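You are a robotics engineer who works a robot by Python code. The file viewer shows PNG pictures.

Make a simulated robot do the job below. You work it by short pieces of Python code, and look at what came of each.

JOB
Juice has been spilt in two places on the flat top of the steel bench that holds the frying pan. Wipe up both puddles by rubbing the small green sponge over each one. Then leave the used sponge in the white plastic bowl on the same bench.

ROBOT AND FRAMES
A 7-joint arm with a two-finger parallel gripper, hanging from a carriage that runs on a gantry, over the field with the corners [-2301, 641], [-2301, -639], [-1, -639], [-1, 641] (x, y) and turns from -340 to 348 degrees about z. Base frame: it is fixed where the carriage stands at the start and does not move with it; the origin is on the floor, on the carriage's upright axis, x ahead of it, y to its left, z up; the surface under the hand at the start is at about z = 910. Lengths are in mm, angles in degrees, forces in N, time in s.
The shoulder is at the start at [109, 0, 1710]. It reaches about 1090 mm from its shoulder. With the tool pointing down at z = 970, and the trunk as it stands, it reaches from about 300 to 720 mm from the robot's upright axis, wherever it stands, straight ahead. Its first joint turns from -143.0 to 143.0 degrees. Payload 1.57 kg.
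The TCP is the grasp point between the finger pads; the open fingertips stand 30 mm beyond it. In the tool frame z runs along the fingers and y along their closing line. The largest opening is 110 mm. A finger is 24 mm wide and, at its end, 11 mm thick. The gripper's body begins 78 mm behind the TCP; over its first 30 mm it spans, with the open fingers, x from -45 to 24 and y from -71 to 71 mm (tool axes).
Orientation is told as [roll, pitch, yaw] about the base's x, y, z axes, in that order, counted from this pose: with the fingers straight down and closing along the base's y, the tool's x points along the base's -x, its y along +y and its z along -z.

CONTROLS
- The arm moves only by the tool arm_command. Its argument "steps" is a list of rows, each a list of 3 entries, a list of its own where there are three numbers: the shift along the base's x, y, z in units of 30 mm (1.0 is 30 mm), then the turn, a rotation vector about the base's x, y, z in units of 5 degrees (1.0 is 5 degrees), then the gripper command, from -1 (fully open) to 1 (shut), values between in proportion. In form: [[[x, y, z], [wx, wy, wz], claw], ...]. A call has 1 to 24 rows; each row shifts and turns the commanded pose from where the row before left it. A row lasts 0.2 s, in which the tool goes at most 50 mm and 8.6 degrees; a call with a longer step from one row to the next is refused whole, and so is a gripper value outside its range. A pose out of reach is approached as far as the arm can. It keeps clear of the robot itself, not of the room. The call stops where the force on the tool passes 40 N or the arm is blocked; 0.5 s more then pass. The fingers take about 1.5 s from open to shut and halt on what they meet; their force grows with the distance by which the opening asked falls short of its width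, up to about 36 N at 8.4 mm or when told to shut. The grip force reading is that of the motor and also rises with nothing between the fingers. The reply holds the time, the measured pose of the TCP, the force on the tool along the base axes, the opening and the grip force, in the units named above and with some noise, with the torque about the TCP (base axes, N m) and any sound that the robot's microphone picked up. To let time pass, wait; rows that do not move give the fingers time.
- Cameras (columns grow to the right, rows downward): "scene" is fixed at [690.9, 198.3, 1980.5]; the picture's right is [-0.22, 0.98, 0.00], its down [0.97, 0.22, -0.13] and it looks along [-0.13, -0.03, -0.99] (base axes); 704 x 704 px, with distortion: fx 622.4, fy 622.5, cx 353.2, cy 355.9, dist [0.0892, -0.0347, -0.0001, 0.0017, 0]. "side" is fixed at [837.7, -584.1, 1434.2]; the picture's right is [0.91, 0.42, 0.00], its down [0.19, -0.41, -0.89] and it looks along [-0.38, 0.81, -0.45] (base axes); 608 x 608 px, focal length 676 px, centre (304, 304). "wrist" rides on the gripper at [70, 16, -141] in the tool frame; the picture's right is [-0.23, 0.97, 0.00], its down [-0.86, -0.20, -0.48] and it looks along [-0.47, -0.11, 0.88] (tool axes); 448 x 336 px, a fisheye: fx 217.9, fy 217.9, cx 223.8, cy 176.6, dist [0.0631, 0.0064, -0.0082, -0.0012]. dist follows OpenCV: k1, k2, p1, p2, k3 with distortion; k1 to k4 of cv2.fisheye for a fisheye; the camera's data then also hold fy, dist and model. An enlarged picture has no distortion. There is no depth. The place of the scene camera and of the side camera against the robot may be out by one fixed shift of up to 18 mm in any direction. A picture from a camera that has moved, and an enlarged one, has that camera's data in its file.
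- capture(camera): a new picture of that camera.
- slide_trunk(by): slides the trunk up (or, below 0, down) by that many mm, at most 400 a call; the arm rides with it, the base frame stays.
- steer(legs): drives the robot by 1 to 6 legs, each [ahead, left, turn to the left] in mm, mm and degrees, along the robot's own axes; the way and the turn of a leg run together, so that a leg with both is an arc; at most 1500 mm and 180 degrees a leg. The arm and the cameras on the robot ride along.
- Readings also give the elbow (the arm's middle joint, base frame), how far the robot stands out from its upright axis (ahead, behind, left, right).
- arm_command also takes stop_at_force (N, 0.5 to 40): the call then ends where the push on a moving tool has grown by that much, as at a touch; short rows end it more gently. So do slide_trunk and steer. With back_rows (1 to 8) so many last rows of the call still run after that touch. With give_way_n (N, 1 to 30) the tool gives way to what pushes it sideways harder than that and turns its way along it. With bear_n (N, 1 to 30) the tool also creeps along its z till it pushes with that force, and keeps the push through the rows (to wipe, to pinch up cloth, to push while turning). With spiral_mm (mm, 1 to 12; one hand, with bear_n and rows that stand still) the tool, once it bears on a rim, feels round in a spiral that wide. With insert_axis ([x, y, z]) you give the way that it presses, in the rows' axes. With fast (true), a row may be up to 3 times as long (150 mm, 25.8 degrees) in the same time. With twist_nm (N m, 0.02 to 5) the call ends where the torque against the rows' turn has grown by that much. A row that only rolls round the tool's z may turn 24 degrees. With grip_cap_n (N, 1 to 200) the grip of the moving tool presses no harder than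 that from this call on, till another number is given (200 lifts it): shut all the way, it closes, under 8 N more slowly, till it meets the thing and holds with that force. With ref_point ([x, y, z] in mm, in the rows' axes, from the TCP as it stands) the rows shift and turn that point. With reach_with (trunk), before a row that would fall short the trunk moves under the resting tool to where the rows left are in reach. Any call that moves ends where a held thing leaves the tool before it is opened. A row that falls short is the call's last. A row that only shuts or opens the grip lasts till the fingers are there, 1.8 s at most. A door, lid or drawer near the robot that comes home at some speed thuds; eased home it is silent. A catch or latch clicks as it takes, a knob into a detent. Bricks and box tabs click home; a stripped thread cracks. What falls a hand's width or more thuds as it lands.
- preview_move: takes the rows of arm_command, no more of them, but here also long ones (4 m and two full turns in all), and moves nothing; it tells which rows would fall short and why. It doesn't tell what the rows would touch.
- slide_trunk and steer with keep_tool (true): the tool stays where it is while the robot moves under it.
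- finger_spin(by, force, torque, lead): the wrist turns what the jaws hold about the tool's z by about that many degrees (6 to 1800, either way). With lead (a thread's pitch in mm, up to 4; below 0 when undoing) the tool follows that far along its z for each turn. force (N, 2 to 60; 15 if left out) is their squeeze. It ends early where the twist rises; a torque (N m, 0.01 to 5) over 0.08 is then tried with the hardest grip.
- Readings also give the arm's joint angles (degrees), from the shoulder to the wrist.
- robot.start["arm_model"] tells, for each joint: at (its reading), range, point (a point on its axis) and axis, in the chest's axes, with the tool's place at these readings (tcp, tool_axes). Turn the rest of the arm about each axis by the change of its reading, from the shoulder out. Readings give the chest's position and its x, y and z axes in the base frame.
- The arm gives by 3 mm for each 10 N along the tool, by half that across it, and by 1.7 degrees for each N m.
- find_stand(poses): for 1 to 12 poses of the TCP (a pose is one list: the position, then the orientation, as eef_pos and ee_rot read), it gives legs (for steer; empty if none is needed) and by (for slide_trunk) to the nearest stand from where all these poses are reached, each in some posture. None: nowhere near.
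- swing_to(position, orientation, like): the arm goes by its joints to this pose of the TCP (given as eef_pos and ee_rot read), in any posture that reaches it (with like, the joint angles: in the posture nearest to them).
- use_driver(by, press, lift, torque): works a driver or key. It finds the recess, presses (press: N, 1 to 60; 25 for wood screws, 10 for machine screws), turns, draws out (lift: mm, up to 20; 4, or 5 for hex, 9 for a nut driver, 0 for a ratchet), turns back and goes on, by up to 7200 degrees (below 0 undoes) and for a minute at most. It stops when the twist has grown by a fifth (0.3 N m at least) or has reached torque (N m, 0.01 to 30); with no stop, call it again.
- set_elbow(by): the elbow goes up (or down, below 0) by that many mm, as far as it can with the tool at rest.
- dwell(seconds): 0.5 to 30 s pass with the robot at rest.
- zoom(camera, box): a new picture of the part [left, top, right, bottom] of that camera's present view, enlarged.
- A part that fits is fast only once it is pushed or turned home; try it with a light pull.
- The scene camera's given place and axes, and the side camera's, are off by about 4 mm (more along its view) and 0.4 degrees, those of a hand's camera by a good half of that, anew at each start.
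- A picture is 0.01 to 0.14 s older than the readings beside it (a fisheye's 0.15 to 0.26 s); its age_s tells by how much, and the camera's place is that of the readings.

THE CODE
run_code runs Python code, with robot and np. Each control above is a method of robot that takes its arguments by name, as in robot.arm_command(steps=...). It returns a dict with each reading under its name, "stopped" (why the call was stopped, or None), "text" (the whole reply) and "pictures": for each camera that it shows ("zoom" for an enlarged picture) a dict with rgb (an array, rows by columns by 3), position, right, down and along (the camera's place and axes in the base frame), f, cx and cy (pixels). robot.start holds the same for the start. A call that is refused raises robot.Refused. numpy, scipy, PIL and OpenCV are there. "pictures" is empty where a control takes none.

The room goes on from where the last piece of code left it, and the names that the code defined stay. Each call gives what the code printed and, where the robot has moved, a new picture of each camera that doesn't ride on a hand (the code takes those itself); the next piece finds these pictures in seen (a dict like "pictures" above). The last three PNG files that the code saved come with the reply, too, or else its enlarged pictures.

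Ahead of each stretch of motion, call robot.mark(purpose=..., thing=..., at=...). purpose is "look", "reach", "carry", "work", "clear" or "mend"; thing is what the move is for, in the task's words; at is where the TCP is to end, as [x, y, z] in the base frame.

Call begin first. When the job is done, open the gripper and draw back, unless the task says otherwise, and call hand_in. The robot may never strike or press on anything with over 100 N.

Request:
begin()

```text
The code runs in /workdir/runs/start0.
time_s: 0.0
eef_pos: [529.8, 387.3, 1187.7]
ee_rot: [0.0, 0.1, 0.0]
force: [0.6, -0.2, 0.2]
moment: [-0.02, 0.01, -0.01]
width: 110.0
grasp_force: 0.0
joint angles: [-82.2, 14.7, 34.3, 15.0, 49.4, -39.3, 50.3]
elbow: [390.6, 222.2, 1424.3]
trunk travel left (down, up): [-564.0, 31.0]
robot x, y, heading: [-0.8, -4.1, 0.0]
stands out: [598.0, 140.0, 458.0, 100.0]
chest position: [-1.1, -1.1, 1626.0]
chest axes: [[1.0, 0.0, 0.0], [0.0, 1.0, 0.0], [0.0, 0.0, 1.0]]
at 0 s; pictures: scene, side
```

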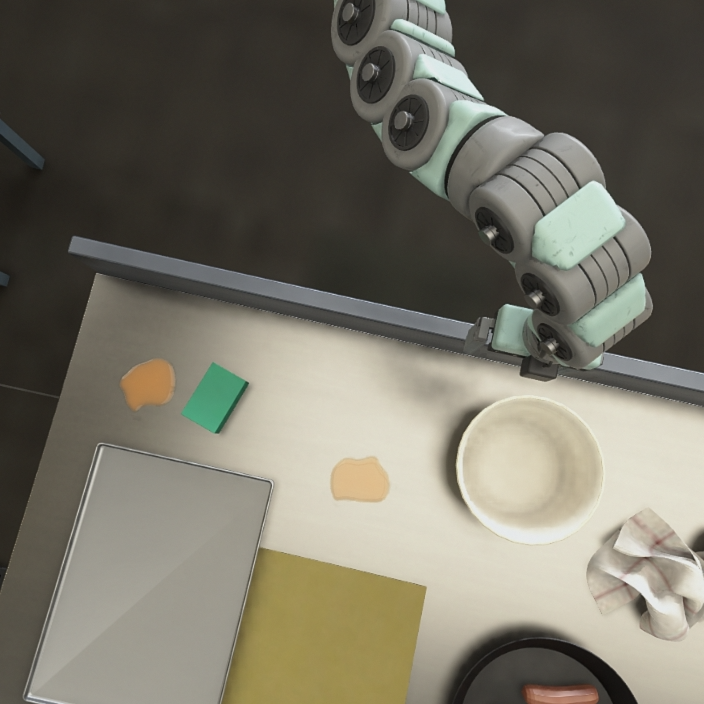

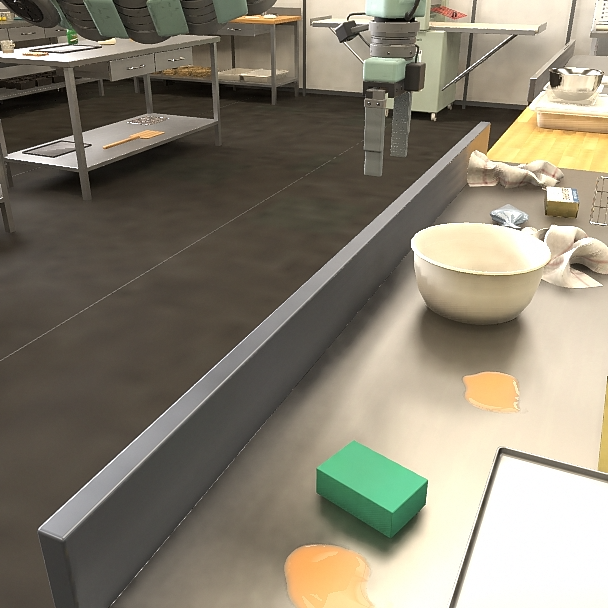

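```python
import cv2, json
from PIL import Image
st=robot.start
for k,v in st.items():
    if k!='pictures': print(k,v)
for c,p in st['pictures'].items():
    print(c,{k:(v if k!='rgb' else v.shape) for k,v in p.items()})
z1=robot.zoom(camera='scene',box=[100,330,280,460])
z2=robot.zoom(camera='side',box=[270,420,458,608])
z3=robot.capture(camera='wrist')
for z in (z1,z2,z3):
    for c,p in z['pictures'].items():
        print(c,{k:(v if k!='rgb' else v.shape) for k,v in p.items()})
Image.fromarray(z1['pictures']['zoom']['rgb']).save('z1.png')
Image.fromarray(z2['pictures']['zoom']['rgb']).save('z2.png')
Image.fromarray(z3['pictures']['wrist']['rgb']).resize((896,672)).save('z3.png')
```

```text
stopped None
text time_s: 0.0
eef_pos: [529.8, 387.3, 1187.7]
ee_rot: [0.0, 0.1, 0.0]
force: [0.6, -0.2, 0.2]
moment: [-0.02, 0.01, -0.01]
width: 110.0
grasp_force: 0.0
joint angles: [-82.2, 14.7, 34.3, 15.0, 49.4, -39.3, 50.3]
elbow: [390.6, 222.2, 1424.3]
trunk travel left (down, up): [-564.0, 31.0]
robot x, y, heading: [-0.8, -4.1, 0.0]
stands out: [598.0, 140.0, 458.0, 100.0]
chest position: [-1.1, -1.1, 1626.0]
chest axes: [[1.0, 0.0, 0.0], [0.0, 1.0, 0.0], [0.0, 0.0, 1.0]]
time_s 0.0
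eef_pos [529.8, 387.3, 1187.7]
ee_rot [0.0, 0.1, 0.0]
force [0.6, -0.2, 0.2]
moment [-0.02, 0.01, -0.01]
width 110.0
grasp_force 0.0
joint angles [-82.2, 14.7, 34.3, 15.0, 49.4, -39.3, 50.3]
elbow [390.6, 222.2, 1424.3]
trunk travel left (down, up) [-564.0, 31.0]
robot x, y, heading [-0.8, -4.1, 0.0]
stands out [598.0, 140.0, 458.0, 100.0]
chest position [-1.1, -1.1, 1626.0]
chest axes [[1.0, 0.0, 0.0], [0.0, 1.0, 0.0], [0.0, 0.0, 1.0]]
arm_model {'at': [-82.19, 14.66, 34.34, 14.98, 49.44, -39.32, 50.29], 'range': [[-141.0, 141.0], [-24.0, 37.0], [-36.0, 36.0], [-17.0, 37.0], [-164.0, 164.0], [-39.0, 39.0], [-172.0, 172.0]], 'point': [[110.0, 0.0, 85.0], [116.6, 47.9, -119.8], [164.2, 124.7, -205.4], [394.3, 221.3, -199.6], [431.1, 265.5, -169.0], [531.7, 386.5, -204.4], [531.6, 386.6, -264.4]], 'axis': [[0.0, 0.0, -1.0], [2.9722, -0.4076, 0.0], [-0.1956, -1.4261, -1.3885], [1.0897, -2.7605, 2.6819], [0.5645, 0.6789, 0.4694], [2.3073, -1.9174, -0.0017], [-0.0001, 0.0008, -1.0]], 'slides': [False, False, False, False, False, False, False], 'tcp': [531.6, 386.7, -437.4], 'tool_axes': [[-1.0, 0.0002, 0.0001], [0.0002, 1.0, 0.0008], [-0.0001, 0.0008, -1.0]]}
scene {'position': array([ 690.9,  198.3, 1980.5]), 'right': array([-0.2197,  0.9756,  0.    ]), 'down': array([ 0.967 ,  0.2178, -0.1323]), 'along': array([-0.1291, -0.0291, -0.9912]), 'f': 622.4, 'cx': 353.2, 'cy': 355.9, 'fy': 622.5, 'dist': array([ 0.0892, -0.0347, -0.0001,  0.0017,  0.    ]), 'model': 'radial', 'age_s': 0.07, 'rgb': (704, 704, 3)}
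wrist {'position': array([ 460.2,  402.9, 1329.4]), 'right': array([2.285e-01, 9.735e-01, 8.000e-04]), 'down': array([ 0.8549, -0.2012,  0.4782]), 'along': array([ 0.4657, -0.1085, -0.8783]), 'f': 217.9, 'cx': 223.8, 'cy': 176.6, 'fy': 217.9, 'dist': array([ 0.0631,  0.0064, -0.0082, -0.0012]), 'model': 'fisheye', 'age_s': 0.24, 'rgb': (336, 448, 3)}
side {'position': array([ 837.7, -584.1, 1434.2]), 'right': array([0.9076, 0.4199, 0.    ]), 'down': array([ 0.188 , -0.4062, -0.8942]), 'along': array([-0.3755,  0.8116, -0.4476]), 'f': 676.1, 'cx': 304.0, 'cy': 304.0, 'age_s': 0.07, 'rgb': (608, 608, 3)}
zoom {'position': array([ 690.9,  198.3, 1980.5]), 'right': array([-0.2197,  0.9756,  0.    ]), 'down': array([ 0.967 ,  0.2178, -0.1323]), 'along': array([-0.1291, -0.0291, -0.9912]), 'f': 2471.4, 'cx': 993.7, 'cy': 197.3, 'age_s': 0.07, 'rgb': (704, 704, 3)}
zoom {'position': array([ 837.7, -584.1, 1434.2]), 'right': array([0.9076, 0.4199, 0.    ]), 'down': array([ 0.188 , -0.4062, -0.8942]), 'along': array([-0.3755,  0.8116, -0.4476]), 'f': 2186.5, 'cx': 110.0, 'cy': -375.1, 'age_s': 0.07, 'rgb': (608, 608, 3)}
wrist {'position': array([ 460.2,  402.9, 1329.4]), 'right': array([2.285e-01, 9.735e-01, 8.000e-04]), 'down': array([ 0.8549, -0.2012,  0.4782]), 'along': array([ 0.4657, -0.1085, -0.8783]), 'f': 217.9, 'cx': 223.8, 'cy': 176.6, 'fy': 217.9, 'dist': array([ 0.0631,  0.0064, -0.0082, -0.0012]), 'model': 'fisheye', 'age_s': 0.24, 'rgb': (336, 448, 3)}
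at 0 s; pictures: z1.png, z2.png, z3.png
```

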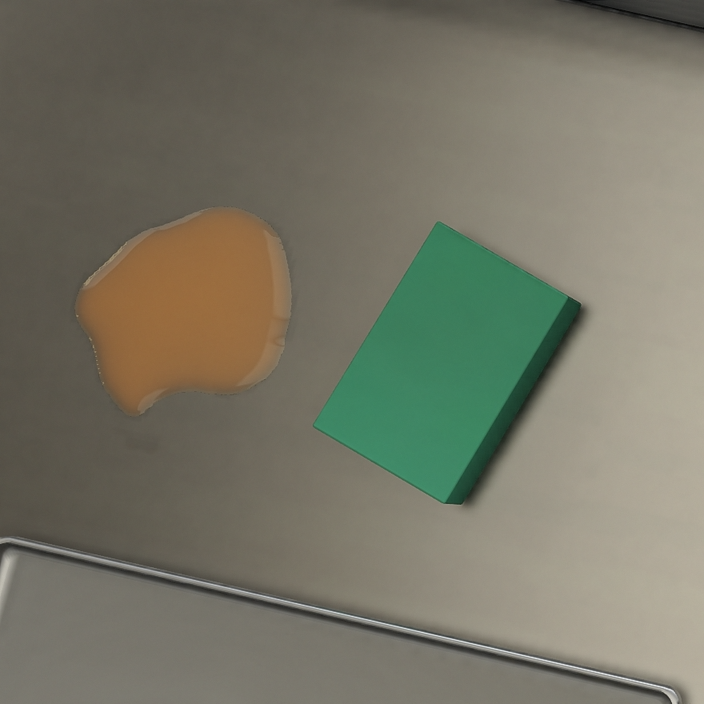

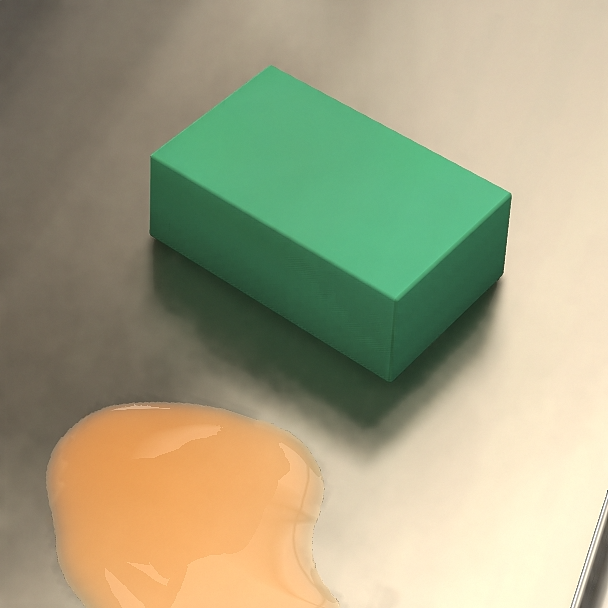

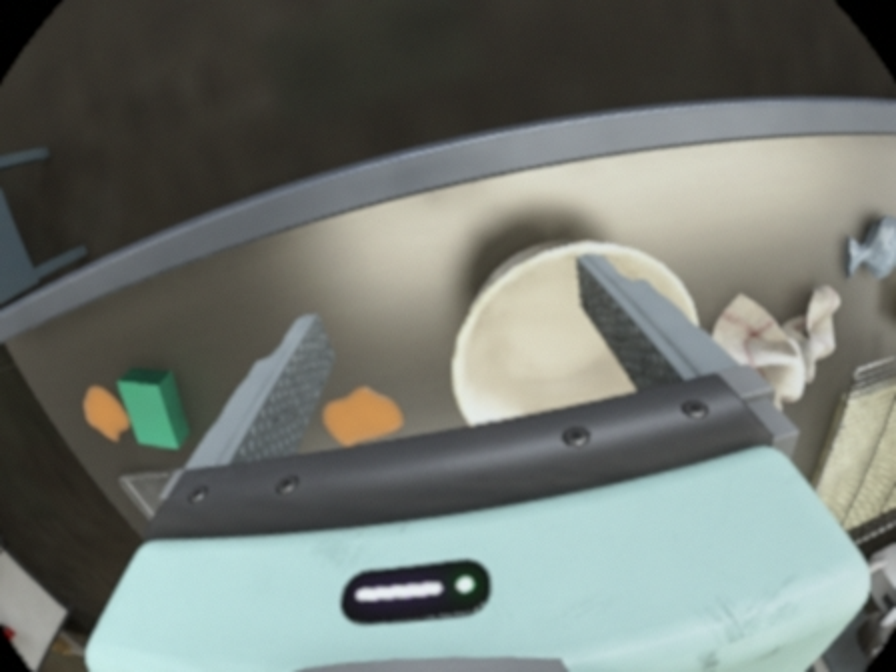

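```python
def ray(p,u,v):
    f=p['f'];fy=p.get('fy',f)
    K=np.array([[f,0,p['cx']],[0,fy,p['cy']],[0,0,1.]])
    pt=np.array([[[u,v]]],float)
    if p.get('model')=='fisheye':
        x,y=cv2.fisheye.undistortPoints(pt,K,np.array(p['dist'],float))[0,0]
    elif p.get('model')=='radial':
        x,y=cv2.undistortPoints(pt,K,np.array(p['dist'],float))[0,0]
    else:
        x,y=(u-p['cx'])/f,(v-p['cy'])/fy
    d=np.array(p['right'])*x+np.array(p['down'])*y+np.array(p['along'])
    return np.array(p['position'],float),d/np.linalg.norm(d)
def onz(p,u,v,z):
    o,d=ray(p,u,v); return o+d*(z-o[2])/d[2]
def tri(*obs):
    A=np.zeros((3,3));b=np.zeros(3);rs=[]
    for p,u,v in obs:
        o,d=ray(p,u,v);M=np.eye(3)-np.outer(d,d);A+=M;b+=M@o;rs.append((o,M))
    X=np.linalg.solve(A,b)
    return X,[round(float(np.linalg.norm(M@(X-o))),1) for o,M in rs]
def proj(p,X):
    X=np.array(X,float)-p['position']
    c=np.array([X@p['right'],X@p['down'],X@p['along']])
    f=p['f'];fy=p.get('fy',f)
    K=np.array([[f,0,p['cx']],[0,fy,p['cy']],[0,0,1.]])
    if p.get('model')=='fisheye':
        return cv2.fisheye.projectPoints(c.reshape(1,1,3),np.zeros(3),np.zeros(3),K,np.array(p['dist'],float))[0].ravel()
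    return cv2.projectPoints(c.reshape(1,1,3),np.zeros(3),np.zeros(3),K,np.array(p.get('dist',np.zeros(5)),float))[0].ravel()
np.set_printoptions(precision=1,suppress=True)
A=z1['pictures']['zoom'];B=z2['pictures']['zoom'];W0=z3['pictures']['wrist']
S=st['pictures']['scene'];D=st['pictures']['side']
pairs={'top -x -y':((439,221),(151,156)),'top -x +y':((568,295),(272,65)),'top +x +y':((444,503),(512,194)),'top +x -y':((313,426),(395,301)),'bot +x+y':((462,504),(503,276))}
P={}
for k,(a,b) in pairs.items():
    P[k]=tri((A,*a),(B,*b));print(k,P[k])
for z in (905,910,915):
    print(z,onz(B,150,236,z),onz(B,390,382,z),onz(B,503,276,z),onz(A,462,504,z),onz(A,582,304,z))
print('puddle1');
for uv in [(77,305),(130,238),(220,207),(275,225),(292,290),(280,360),(240,393),(180,392),(135,416),(100,380)]: print(onz(A,*uv,910))
print('puddle 2', tri((S,360,480),(D,492,391)), onz(S,360,480,910),onz(D,492,391,910),onz(W0,181,208,910))
print('puddle 1 wrist',onz(W0,53,206,910),onz(S,148,384,910))
print('sponge wrist',[onz(W0,u/2,v/2,942) for u,v in [(119,381),(165,381),(180,449),(137,443)]])
print('tray corner',tri((S,272,482),(D,501,448)), onz(S,99,444,930))
print('lip',tri((S,73,237),(D,38,530)),tri((S,69,251),(D,63,540)),onz(S,96,273,910))
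z4=robot.zoom(camera='scene',box=[440,380,620,560])
z5=robot.zoom(camera='side',box=[400,190,570,360])
z6=robot.zoom(camera='scene',box=[300,420,420,540])
for i,z in ((4,z4),(5,z5),(6,z6)): Image.fromarray(z['pictures']['zoom']['rgb']).save(f'z{i}.png')
```

```text
top -x -y (array([613.8, -58.4, 949.9]), [4.0, 4.0])
top -x +y (array([632.8,   2.5, 950.8]), [3.4, 3.4])
top +x +y (array([727.6, -26.5, 950.3]), [3.6, 3.6])
top +x -y (array([708.5, -87.8, 949.8]), [4.0, 4.0])
bot +x+y (array([727.6, -26.5, 915.3]), [3.7, 3.7])
905 [605.3 -48.7 905. ] [702.  -77.6 905. ] [721.8 -16.2 905. ] [731.6 -27.9 905. ] [636.1   1.7 905. ]
910 [607.5 -53.7 910. ] [703.3 -82.4 910. ] [722.9 -21.5 910. ] [731.5 -26.9 910. ] [636.4   2.6 910. ]
915 [609.7 -58.8 915. ] [704.6 -87.2 915. ] [724.  -26.9 915. ] [731.3 -25.8 915. ] [636.7   3.5 915. ]
puddle1
[ 685.  -211.3  910. ]
[ 651.7 -196.6  910. ]
[ 629.9 -161.9  910. ]
[ 632.3 -136.4  910. ]
[ 658.2 -121.9  910. ]
[ 688.8 -119.1  910. ]
[ 706.4 -132.3  910. ]
[ 711.7 -157.8  910. ]
[ 725.9 -174.   910. ]
[ 714.2 -192.9  910. ]
puddle 2 (array([750.4, 223.6, 916.1]), [3.9, 3.9]) [754.7 224.3 910. ] [745.5 232.1 910. ] [743.1 230.5 910. ]
puddle 1 wrist [ 663.6 -155.   910. ] [ 676.  -165.2  910. ]
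sponge wrist [array([610. , -54.3, 942. ]), array([625.3,  18.9, 942. ]), array([725.1, -22.7, 942. ]), array([704.6, -92. , 942. ])]
tray corner (array([785. ,  82.6, 932.8]), [3.2, 3.2]) [ 789.2 -209.6  930. ]
lip (array([ 475.1, -302.3, 1023.5]), [5.1, 5.1]) (array([ 499.1, -301.7, 1022.7]), [3.9, 3.9]) [ 507.9 -302.6  910. ]
at 0 s; pictures: z4.png, z5.png, z6.png
```

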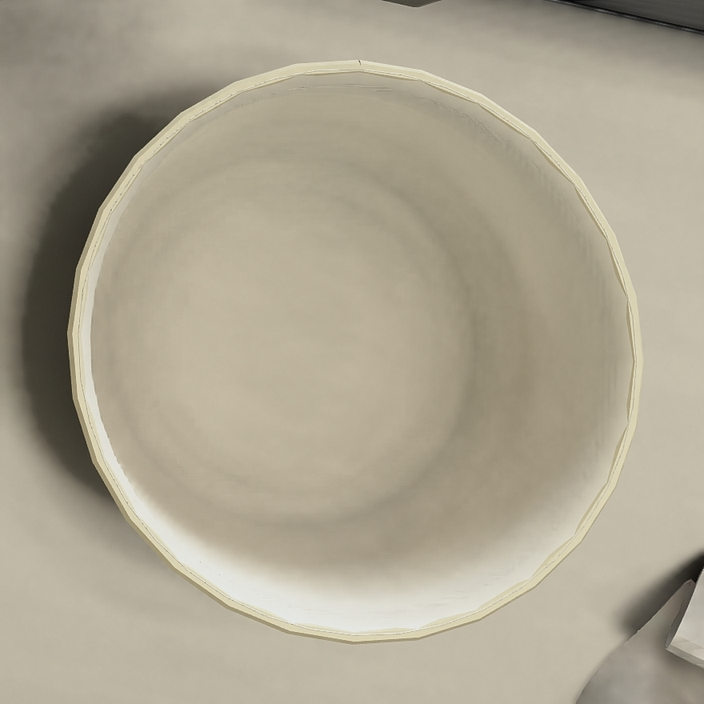

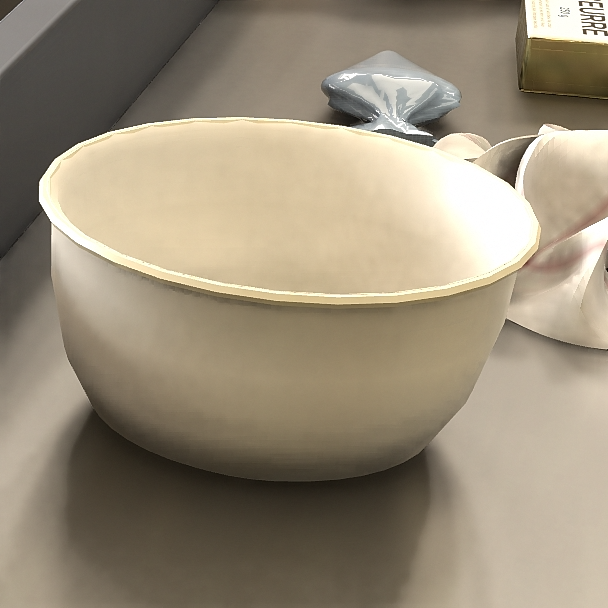

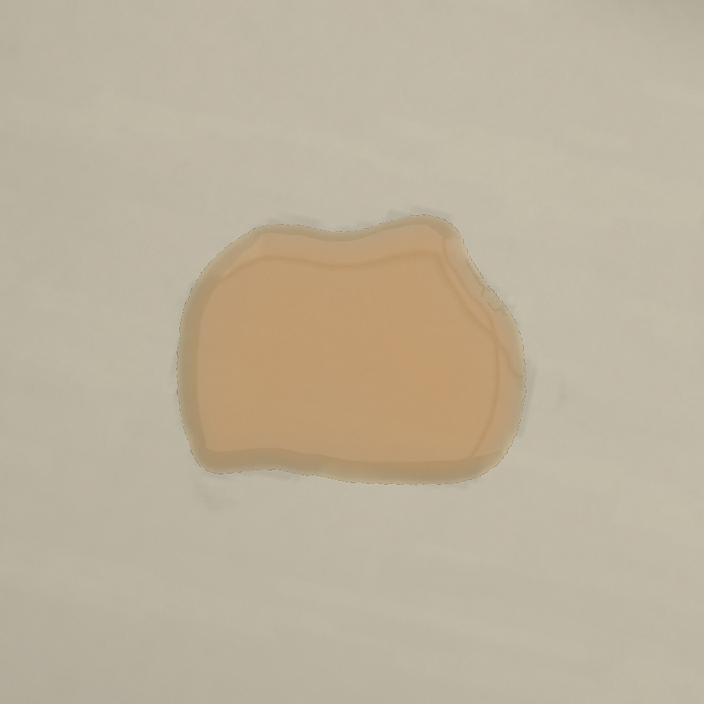

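```python
from scipy.optimize import least_squares
C=z4['pictures']['zoom'];E=z5['pictures']['zoom'];F=z6['pictures']['zoom']
rimC=[(360,61),(536,133),(635,290),(635,422),(540,577),(354,643),(170,572),(77,402),(68,333),(135,155),(240,82)]
rimE=[(39,192),(84,141),(208,118),(290,120),(410,140),(506,181),(540,235),(500,275),(380,298),(260,292),(130,259),(60,219)]
def res(q):
    r=[]
    for p,pts in ((C,rimC),(E,rimE)):
        for uv in pts:
            X=onz(p,*uv,q[2]); r.append(np.hypot(X[0]-q[0],X[1]-q[1])-q[3])
    return r
o=least_squares(res,[680,470,1020,110]);print('bowl',o.x,np.array(o.fun))
pud2=np.array([onz(F,*uv,915) for uv in [(178,360),(195,280),(260,227),(340,232),(430,215),(460,235),(510,310),(525,380),(505,455),(455,484),(350,480),(210,473),(185,430)]]);print(pud2)
pud1=np.array([onz(A,*uv,915) for uv in [(77,305),(130,238),(220,207),(275,225),(292,290),(280,360),(240,393),(180,392),(135,416),(100,380)]])
print('board',onz(S,262,547,925),onz(S,427,587,925))
z7=robot.zoom(camera='side',box=[325,70,445,190]);G=z7['pictures']['zoom']
im=G['rgb'].copy()
tcp=np.array(z7['eef_pos']) if 'eef_pos' in z7 else np.array(st['eef_pos'])
for sx in(-12,12):
    for sy in (-66,-55,55,66):
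        u,v=proj(G,tcp+[sx,sy,-30]);cv2.circle(im,(int(u),int(v)),2,(255,0,0),-1);print(sx,sy,u,v)
Image.fromarray(im).save('z7.png')
poses=[[670,-42,955,0,0,-17],[670,-160,955,0,0,0],[750,225,955,0,0,0],[680,470,1100,0,0,0],[680,470,970,0,0,0]]
for p in poses: print(p,robot.find_stand(poses=[p]))
print(robot.find_stand(poses=poses))
```

```text
bowl [ 670.9  464.1 1028.   109.5] [-3.8 -3.  -0.1  0.5  1.7  3.9  4.3 -0.1  0.1 -2.  -3.9  5.2  3.9  1.4
 -0.3 -1.5 -3.2 -3.4 -1.6 -0.4 -0.   0.1  2.2]
[[767.  176.  915. ]
 [743.9 175.7 915. ]
 [725.2 190.6 915. ]
 [721.5 213.3 915. ]
 [711.1 237.5 915. ]
 [714.8 247.2 915. ]
 [732.4 265.7 915. ]
 [750.7 274.1 915. ]
 [772.4 273.  915. ]
 [783.5 260.8 915. ]
 [789.  231.4 915. ]
 [795.8 192.  915. ]
 [785.7 182.4 915. ]]
board [892.5  91.2 925. ] [893.7 365.5 925. ]
-12 -66 208.0384535878574 553.2371732979921
-12 -55 221.21673817071238 543.4554295872874
-12 55 340.98228562052 454.55797991083887
-12 66 351.87567590879974 446.47222707474805
12 -66 287.9105262689486 563.2995728541262
12 -55 300.4815251370421 553.3359548996076
12 55 414.63125955773523 462.86228965537316
12 66 425.005218194599 454.64001856790765
[670, -42, 955, 0, 0, -17] {'stopped': None, 'text': 'legs: []\nby: -200.0', 'legs': [], 'by': -200.0, 'pictures': {}}
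[670, -160, 955, 0, 0, 0] {'stopped': None, 'text': 'legs: []\nby: -200.0', 'legs': [], 'by': -200.0, 'pictures': {}}
[750, 225, 955, 0, 0, 0] {'stopped': None, 'text': 'legs: []\nby: -400.0', 'legs': [], 'by': -400.0, 'pictures': {}}
[680, 470, 1100, 0, 0, 0] {'stopped': None, 'text': 'legs: [[0.0, 150.0, 0.0]]\nby: -200.0', 'legs': [[0.0, 150.0, 0.0]], 'by': -200.0, 'pictures': {}}
[680, 470, 970, 0, 0, 0] {'stopped': None, 'text': 'legs: [[0.0, 150.0, 0.0]]\nby: -300.0', 'legs': [[0.0, 150.0, 0.0]], 'by': -300.0, 'pictures': {}}
{'stopped': None, 'text': 'legs: [[0.0, 150.0, 0.0], [0.0, 0.0, 15.0]]\nby: -300.0', 'legs': [[0.0, 150.0, 0.0], [0.0, 0.0, 15.0]], 'by': -300.0, 'pictures': {}}
at 0 s; pictures: scene, side, z7.png
```

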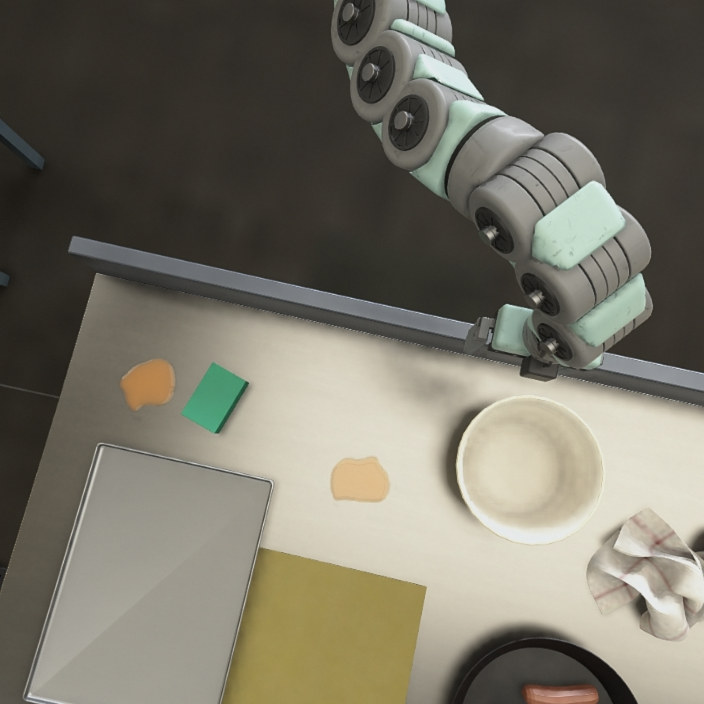

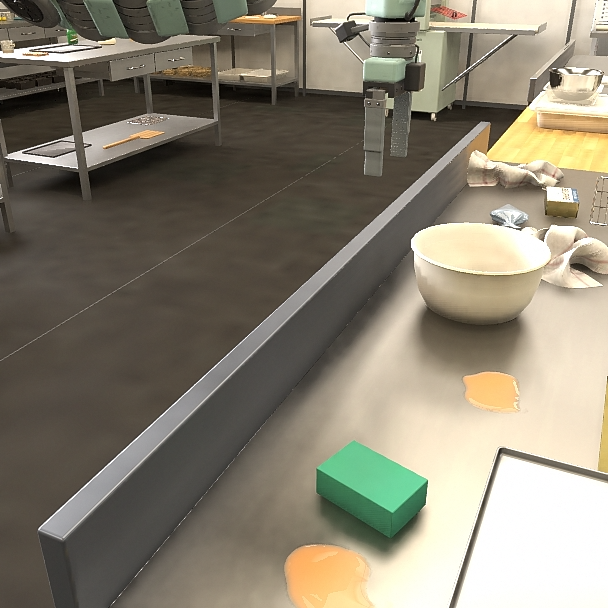

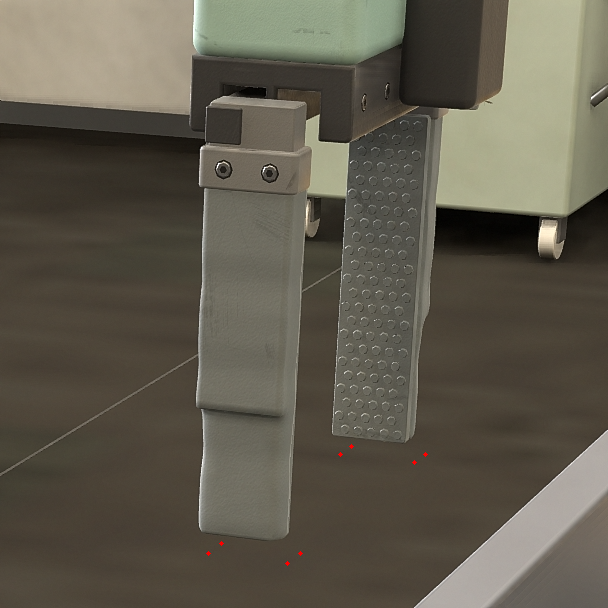

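```python
from scipy.spatial.transform import Rotation as Rot
M=st['arm_model']
q0=np.array(M['at']);PT=np.array(M['point']);AX=np.array(M['axis']);RG=np.array(M['range'])
def fk(q):
    R=np.eye(3);t=np.zeros(3);pts=[]
    for i in range(7):
        pts.append(R@PT[i]+t)
        Ri=Rot.from_rotvec(AX[i]*np.radians(q[i]-q0[i])).as_matrix()
        t=t+R@(PT[i]-Ri@PT[i]);R=R@Ri
    return R@np.array(M['tcp'])+t,R,np.array(pts)
def ik(pos,yaw,chest,head=0,qi=q0,w=0.01):
    H=Rot.from_euler('z',head,degrees=True).as_matrix()
    Rt=H.T@Rot.from_euler('z',yaw,degrees=True).as_matrix();pt=H.T@(np.array(pos)-chest)
    def r(q):
        p,R,_=fk(q)
        return np.r_[p-pt,300*Rot.from_matrix(R@Rt.T).as_rotvec(),w*(q-qi)*np.linalg.norm(AX,axis=1)]
    o=least_squares(r,np.clip(qi,RG[:,0]+.01,RG[:,1]-.01),bounds=(RG[:,0],RG[:,1]))
    return o.x,np.linalg.norm(o.fun[:6]),(H@fk(o.x)[2].T).T+chest
print(fk(np.zeros(7)))
for dz in (-200,-250,-300,-350):
  for cy in (0,150):
    ch=np.array([-1,cy,1626+dz]);q=q0.copy()
    for pos,yaw in (([620,150,1080],-8),([668,-40,952],-17),([690,-220,952],0),([770,160,952],0),([770,290,952],0),([670,466,1100],0),([670,466,965],0)):
        q,e,pts=ik(pos,yaw,ch,qi=q)
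        print(dz,cy,pos,'err %.1f'%e,q,pts[2],pts[3],pts[4])
```

```text
1  22.4  28.9   2.4  19.3 -29.   -0.5] [ 254.8   70.9 1259.9] [ 494.6   14.5 1299.7] [ 556.7   -5.1 1296.3]
-200 0 [690, -220, 952] err 3.7 [  9.   20.8   6.6  11.    6.4 -35.5 -18.9] [ 255.1  -60.3 1251. ] [ 487.  -150.5 1231.4] [ 545.9 -170.7 1250.4]
-200 0 [770, 160, 952] err 49.7 [-25.3  21.    6.6  11.    6.  -34.   15.5] [ 264.2   32.8 1252.2] [ 506.6   89.7 1235.1] [ 566.5  106.3 1254.8]
-200 0 [770, 290, 952] err 82.6 [-35.4  21.1   6.6  11.1   5.7 -32.9  25.5] [ 256.2   59.7 1252.7] [ 485.   158.5 1237. ] [ 540.8  185.2 1257.1]
-200 0 [670, 466, 1100] err 79.2 [-51.6  25.6   6.5  11.1   3.3 -37.3  40.7] [ 239.6  105.9 1278.9] [ 429.8  262.3 1320.1] [ 472.   298.6 1353.9]
-200 0 [670, 466, 965] err 86.6 [-51.5  21.5   6.6  11.1   5.5 -33.1  41.5] [ 234.7   98.9 1255. ] [ 427.5  257.2 1244.3] [ 473.5  298.  1265.7]
-200 150 [620, 150, 1080] err 0.0 [-56.7  32.9  36.   -1.5  -8.2 -28.9  -6.6] [ 230.7  268.6 1324.1] [ 445.   195.2 1429.2] [ 507.9  178.9 1425.3]
-200 150 [668, -40, 952] err 0.0 [-13.   22.5  21.    4.8  14.8 -30.7  -9.1] [ 271.5  149.9 1260.8] [ 496.3   43.9 1283.4] [ 554.8   15.2 1285.7]
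-200 150 [690, -220, 952] err 56.7 [ 20.7  21.    6.6  11.    5.9 -33.8 -30.6] [ 240.3   61.  1252.3] [ 449.5  -74.2 1235.5] [ 502.9 -105.8 1255.4]
-200 150 [770, 160, 952] err 34.8 [-12.6  20.9   6.6  11.    6.1 -34.5   2.7] [ 267.4  147.7 1251.8] [ 516.4  149.7 1234. ] [ 578.5  152.6 1253.6]
-200 150 [770, 290, 952] err 46.2 [-23.7  21.    6.6  11.    6.  -34.1  13.8] [ 265.   178.3 1252.1] [ 509.   228.2 1234.9] [ 569.3  243.  1254.6]
-200 150 [670, 466, 1100] err 12.2 [-41.4  26.4   6.5   9.8   2.8 -39.   30. ] [ 257.2  231.7 1283.8] [ 470.4  350.8 1335. ] [ 520.   379.4 1366.1]
-200 150 [670, 466, 965] err 19.3 [-41.1  21.3   6.6  11.    6.  -35.4  31.2] [ 250.1  224.3 1253.9] [ 468.2  344.9 1240.7] [ 521.1  376.9 1261.4]
-250 0 [620, 150, 1080] err 0.0 [-74.5  32.8  36.    2.3  -8.1 -33.9   9.1] [ 188.8  150.1 1273.6] [ 415.3  146.1 1378.4] [ 479.1  147.2 1391.5]
-250 0 [668, -40, 952] err 0.0 [-42.1  24.8  30.8   2.2  13.8 -30.4  -1.3] [ 254.4   81.9 1224. ] [ 488.    19.4 1286.2] [ 549.8   -1.1 1287.6]
-250 0 [690, -220, 952] err 0.0 [  0.1  22.9  13.3   9.4   9.9 -36.  -22.1] [ 268.   -37.  1212.9] [ 494.6 -140.9 1226.7] [ 552.  -164.3 1246.9]
-250 0 [770, 160, 952] err 43.4 [-25.4  22.6   6.6  11.1   5.2 -35.8  15.1] [ 267.9   34.6 1211.1] [ 510.9   91.7 1214.1] [ 569.   107.4 1238.9]
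-250 0 [770, 290, 952] err 76.4 [-35.5  22.6   6.6  11.1   5.  -34.6  25.2] [ 259.4   62.  1211.3] [ 488.6  160.9 1214.8] [ 543.   186.6 1239.7]
-250 0 [670, 466, 1100] err 82.2 [-51.8  27.1   6.5  11.1   2.3 -38.7  40.3] [ 240.5  107.6 1238. ] [ 427.5  261.7 1298. ] [ 467.8  295.9 1336.1]
-250 0 [670, 466, 965] err 81.2 [-51.5  23.    6.6  11.1   4.8 -34.8  41.2] [ 237.   101.9 1213.6] [ 429.8  260.2 1222.2] [ 474.7  299.5 1248.3]
-250 150 [620, 150, 1080] err 0.0 [-59.6  36.   36.   -0.5 -17.2 -31.2  -4.7] [ 222.5  270.5 1293.1] [ 430.9  192.4 1406. ] [ 494.4  178.  1410.1]
-250 150 [668, -40, 952] err 0.0 [-16.3  24.8  23.1   4.   11.2 -31.7 -10.8] [ 275.7  160.5 1224.3] [ 494.7   51.2 1273.5] [ 552.1   20.9 1279.1]
-250 150 [690, -220, 952] err 50.4 [ 20.7  22.6   6.6  11.1   5.2 -35.5 -31. ] [ 244.2   59.6 1211.1] [ 453.8  -75.9 1214.3] [ 505.5 -106.9 1239.1]
-250 150 [770, 160, 952] err 28.4 [-12.6  22.5   6.6  11.1   5.3 -36.3   2.4] [ 271.5  148.7 1210.9] [ 521.1  150.6 1213.6] [ 581.4  153.1 1238.3]
-250 150 [770, 290, 952] err 39.9 [-23.7  22.6   6.6  11.1   5.2 -35.9  13.5] [ 268.8  180.  1211. ] [ 513.3  230.  1214. ] [ 571.9  244.1 1238.8]
-250 150 [670, 466, 1100] err 17.5 [-41.6  28.8   6.3   8.2   0.9 -39.   29.5] [ 258.3  233.5 1248.9] [ 464.   349.2 1330.2] [ 513.4  377.2 1362.1]
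-250 150 [670, 466, 965] err 13.6 [-41.1  22.9   6.6  11.1   5.1 -37.3  30.9] [ 253.1  227.1 1213.2] [ 471.4  347.9 1220.9] [ 522.7  378.5 1246.8]
-300 0 [620, 150, 1080] err 0.0 [-76.8  34.3  36.    4.6 -13.1 -37.2   8.3] [ 182.3  151.6 1232.5] [ 407.   148.6 1341.4] [ 467.5  148.9 1365.5]
-300 0 [668, -40, 952] err 0.0 [-45.6  26.6  32.9   3.1   9.3 -32.7  -1.6] [ 251.    92.6 1185.4] [ 478.1   23.7 1262.8] [ 539.2    3.1 1272. ]
-300 0 [690, -220, 952] err 0.0 [ -4.3  24.7  16.4   8.9   9.2 -37.3 -24. ] [ 274.   -24.5 1173.6] [ 495.3 -133.3 1212.4] [ 550.5 -157.9 1236.7]
-300 0 [770, 160, 952] err 40.3 [-25.4  24.2   6.6  11.1   4.3 -37.5  14.8] [ 270.9   36.3 1170.4] [ 512.8   93.2 1193.6] [ 568.9  108.  1223.3]
-300 0 [770, 290, 952] err 73.3 [-35.5  24.1   6.6  11.1   4.2 -36.2  24.9] [ 262.    64.  1170.2] [ 490.1  162.6 1193.2] [ 542.8  187.1 1222.7]
-300 0 [670, 466, 1100] err 88.4 [-52.   29.    6.3  10.2   0.8 -39.   39.9] [ 240.9  109.  1199.8] [ 422.1  259.2 1282.9] [ 461.7  292.2 1322.8]
-300 0 [670, 466, 965] err 79.0 [-51.6  24.5   6.6  11.1   3.9 -36.3  40.9] [ 238.7  104.4 1172.5] [ 430.4  261.9 1200.3] [ 473.8  299.5 1231.1]
-300 150 [620, 150, 1080] err 5.7 [-62.4  37.   36.    2.5 -20.9 -35.4  -6.2] [ 215.4  274.3 1248.8] [ 424.8  201.6 1363.4] [ 485.7  186.2 1380.9]
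-300 150 [668, -40, 952] err 0.0 [-20.   26.5  25.5   4.6   8.5 -33.8 -11.8] [ 276.8  172.  1184.2] [ 488.8   58.4 1251.1] [ 544.7   27.6 1264. ]
-300 150 [690, -220, 952] err 47.3 [ 20.7  24.2   6.6  11.1   4.3 -37.2 -31.3] [ 247.4   58.6 1170.3] [ 456.2  -76.3 1193.6] [ 505.8 -106.4 1223.2]
-300 150 [770, 160, 952] err 25.3 [-12.7  24.2   6.6  11.1   4.4 -38.    2.1] [ 274.9  149.7 1170.4] [ 523.4  151.7 1193.7] [ 581.4  153.8 1223.3]
-300 150 [770, 290, 952] err 36.8 [-23.8  24.2   6.6  11.1   4.3 -37.6  13.2] [ 271.8  181.6 1170.4] [ 515.3  231.5 1193.7] [ 571.8  244.7 1223.3]
-300 150 [670, 466, 1100] err 27.0 [-41.9  31.1   6.1   6.8  -0.8 -39.   29.3] [ 257.9  234.3 1213.1] [ 453.9  344.5 1321.5] [ 502.8  371.9 1354.6]
-300 150 [670, 466, 965] err 11.4 [-41.2  24.6   6.6  11.1   4.2 -39.   30.5] [ 255.4  229.5 1172.9] [ 472.3  349.7 1201.6] [ 521.8  378.8 1232.5]
-350 0 [620, 150, 1080] err 0.0 [-73.9  36.8  32.1   4.9 -20.4 -39.    9.5] [ 188.8  143.4 1197.3] [ 405.3  144.3 1321.5] [ 463.3  145.8 1351.1]
-350 0 [668, -40, 952] err 0.0 [-46.   29.5  32.2   3.3   1.3 -34.2  -1.1] [ 251.6   94.8 1153.3] [ 472.1   23.7 1246.3] [ 532.5    4.  1260.6]
-350 0 [690, -220, 952] err 0.0 [ -4.   26.6  15.8   8.8   5.9 -38.9 -24.5] [ 276.6  -25.1 1135.4] [ 494.7 -131.  1194.9] [ 547.6 -155.2 1224.1]
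-350 0 [770, 160, 952] err 40.5 [-25.5  25.8   6.5  11.1   3.3 -39.   14.5] [ 273.1   37.7 1130. ] [ 512.3   94.2 1173.5] [ 566.   108.1 1207.8]
-350 0 [770, 290, 952] err 73.4 [-35.6  25.7   6.5  11.1   3.2 -37.7  24.6] [ 263.9   65.8 1129.3] [ 489.7  163.5 1171.6] [ 540.1  186.6 1205.6]
-350 0 [670, 466, 1100] err 98.3 [-52.2  30.9   6.1   9.2  -0.6 -39.   39.6] [ 240.5  109.6 1161.7] [ 414.3  254.1 1267.5] [ 453.2  286.2 1308.8]
-350 0 [670, 466, 965] err 79.8 [-51.7  26.    6.5  11.1   3.  -37.8  40.6] [ 240.   106.4 1131.6] [ 429.3  262.2 1178.5] [ 470.9  297.9 1213.7]
-350 150 [620, 150, 1080] err 11.3 [-64.8  37.   36.    5.6 -23.  -39.   -8.9] [ 210.1  278.6 1198.8] [ 422.4  214.5 1313.4] [ 478.   197.8 1343.1]
-350 150 [668, -40, 952] err 0.0 [-22.5  27.8  27.    5.9   5.8 -36.5 -12.3] [ 276.9  179.7 1142.3] [ 483.2   63.5 1221.3] [ 536.7   33.4 1243.1]
-350 150 [690, -220, 952] err 47.4 [ 20.6  25.7   6.5  11.1   3.3 -38.7 -31.6] [ 249.9   57.9 1129.8] [ 456.6  -75.3 1173. ] [ 503.8 -104.3 1207.3]
-350 150 [770, 160, 952] err 25.6 [-12.9  26.1   6.5  10.4   3.  -39.    1.6] [ 277.9  150.8 1132.2] [ 522.8  153.5 1180.4] [ 579.2  155.  1213. ]
-350 150 [770, 290, 952] err 37.0 [-23.9  25.8   6.5  10.9   3.2 -39.   12.8] [ 274.2  183.  1130.5] [ 514.8  232.7 1175. ] [ 569.   245.  1208.9]
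-350 150 [670, 466, 1100] err 40.1 [-42.3  33.2   6.    5.7  -2.3 -39.   29.2] [ 256.2  234.3 1176.2] [ 441.1  337.7 1308.3] [ 489.1  364.4 1343.2]
-350 150 [670, 466, 965] err 13.3 [-41.5  27.1   6.4   9.3   2.2 -39.   29.8] [ 257.7  232.4 1138.4] [ 468.9  350.7 1199. ] [ 518.5  379.1 1230.2]
at 0 s; pictures: none, as the robot has not moved
```

```python
z8=robot.zoom(camera='side',box=[0,0,460,200]);H8=z8['pictures']['zoom']
z9=robot.zoom(camera='scene',box=[300,0,700,400]);H9=z9['pictures']['zoom']
ch0=np.array(st['chest position'])
for nm,p in (('z8',H8),('z9',H9)):
    im=p['rgb'].copy()
    for i,X in enumerate(PT+ch0):
        u,v=proj(p,X)
        if abs(u)<3000 and abs(v)<3000:
            cv2.circle(im,(int(u),int(v)),4,(255,0,0),-1);cv2.putText(im,str(i),(int(u)+5,int(v)),0,0.6,(255,0,0),2)
        if nm=='z8' and i in(2,3,4):
            for d in (40,60,80,100):
                u,v=proj(p,X-[0,0,d]);cv2.circle(im,(int(u),int(v)),2,(255,255,0),-1);cv2.putText(im,str(d),(int(u)+5,int(v)),0,0.4,(255,255,0),1)
    Image.fromarray(im).save(nm+'.png')
```

```text
at 0 s; pictures: z8.png, z9.png
```

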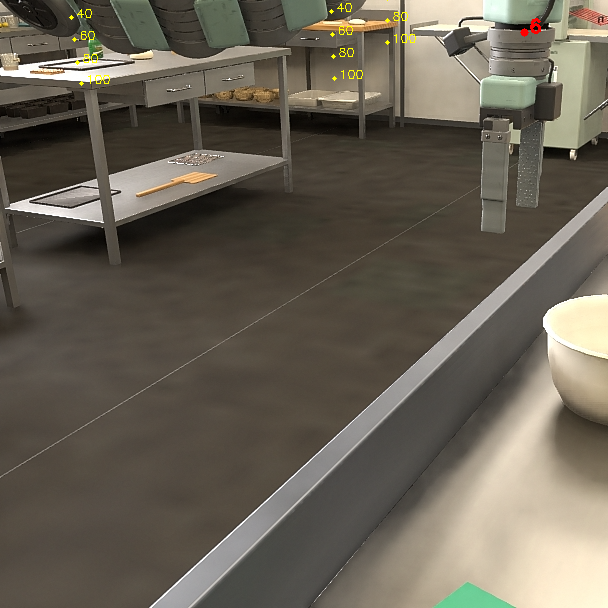

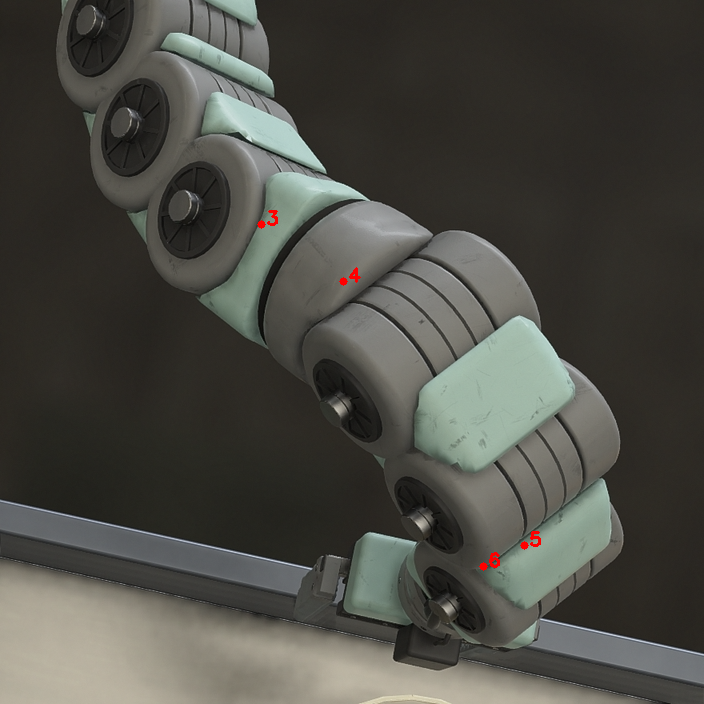

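```python
print(fk(np.zeros(7)))
for pitch in (0,-8,-12,-15):
    a=[[668,-40,952,0,pitch,-17],[650,-220,952,0,pitch,0],[695,-220,952,0,pitch,0],[668,-40,1040,0,pitch,-17]]
    b=[[770,160,952,0,pitch,0],[770,290,952,0,pitch,0],[725,290,952,0,pitch,0]]
    c=[[668,466,1090,0,pitch,0],[668,466,962,0,pitch,0]]
    for nm,ps in (('a',a),('b',b),('c',c),('ab',a+b),('bc',b+c),('abc',a+b+c)):
        r=robot.find_stand(poses=ps);print(pitch,nm,r['text'].replace('\n',' '))
print(robot.preview_move(steps=[[[(668-530)/30,(-40-387)/30,-90/30],[0,0,-17/5],-1],[[0,0,-145/30],[0,0,0],-1]])['text'])
```

```text
(array([ 148.3,  -36.6, -889.8]), array([[ 1., -0.,  0.],
       [ 0.,  1.,  0.],
       [-0., -0.,  1.]]), array([[ 110. ,    0. ,   85. ],
       [ 158.4,   -0. , -119.8],
       [ 158.3,  -36.8, -238.7],
       [ 253.7,  -36.6, -469.4],
       [ 253.6,  -36.7, -534.6],
       [ 148.5,  -36.7, -656.8],
       [ 148.4,  -36.6, -716.8]]))
0 a legs: [[-75.0, -75.0, 0.0]] by: -400.0
0 b legs: [[0.0, 150.0, 0.0]] by: -400.0
0 c legs: [[0.0, 150.0, 0.0]] by: -300.0
0 ab legs: [[0.0, 75.0, 0.0], [0.0, 0.0, 30.0]] by: -400.0
0 bc legs: [[0.0, 150.0, 0.0]] by: -300.0
0 abc legs: [[0.0, 75.0, 0.0], [0.0, 0.0, 30.0]] by: -300.0
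-8 a legs: [[0.0, -75.0, 0.0]] by: -100.0
-8 b legs: [] by: -400.0
-8 c legs: [[0.0, 75.0, 0.0]] by: -300.0
-8 ab legs: [[0.0, 150.0, 0.0]] by: -200.0
-8 bc legs: [[0.0, 75.0, 0.0]] by: -400.0
-8 abc legs: [[0.0, 150.0, 0.0]] by: -200.0
-12 a legs: [] by: -200.0
-12 b legs: [] by: -400.0
-12 c legs: [[0.0, 75.0, 0.0]] by: -300.0
-12 ab legs: [[0.0, 75.0, 0.0]] by: -200.0
-12 bc legs: [[0.0, 75.0, 0.0]] by: -300.0
-12 abc legs: [[0.0, 75.0, 0.0]] by: -200.0
-15 a legs: [] by: -200.0
-15 b legs: [] by: -400.0
-15 c legs: [[0.0, 75.0, 0.0]] by: -300.0
-15 ab legs: [[0.0, 75.0, 0.0]] by: -200.0
-15 bc legs: [] by: -400.0
-15 abc legs: [[0.0, 75.0, 0.0]] by: -200.0
every row is in reach
at 0 s; pictures: scene, side
```

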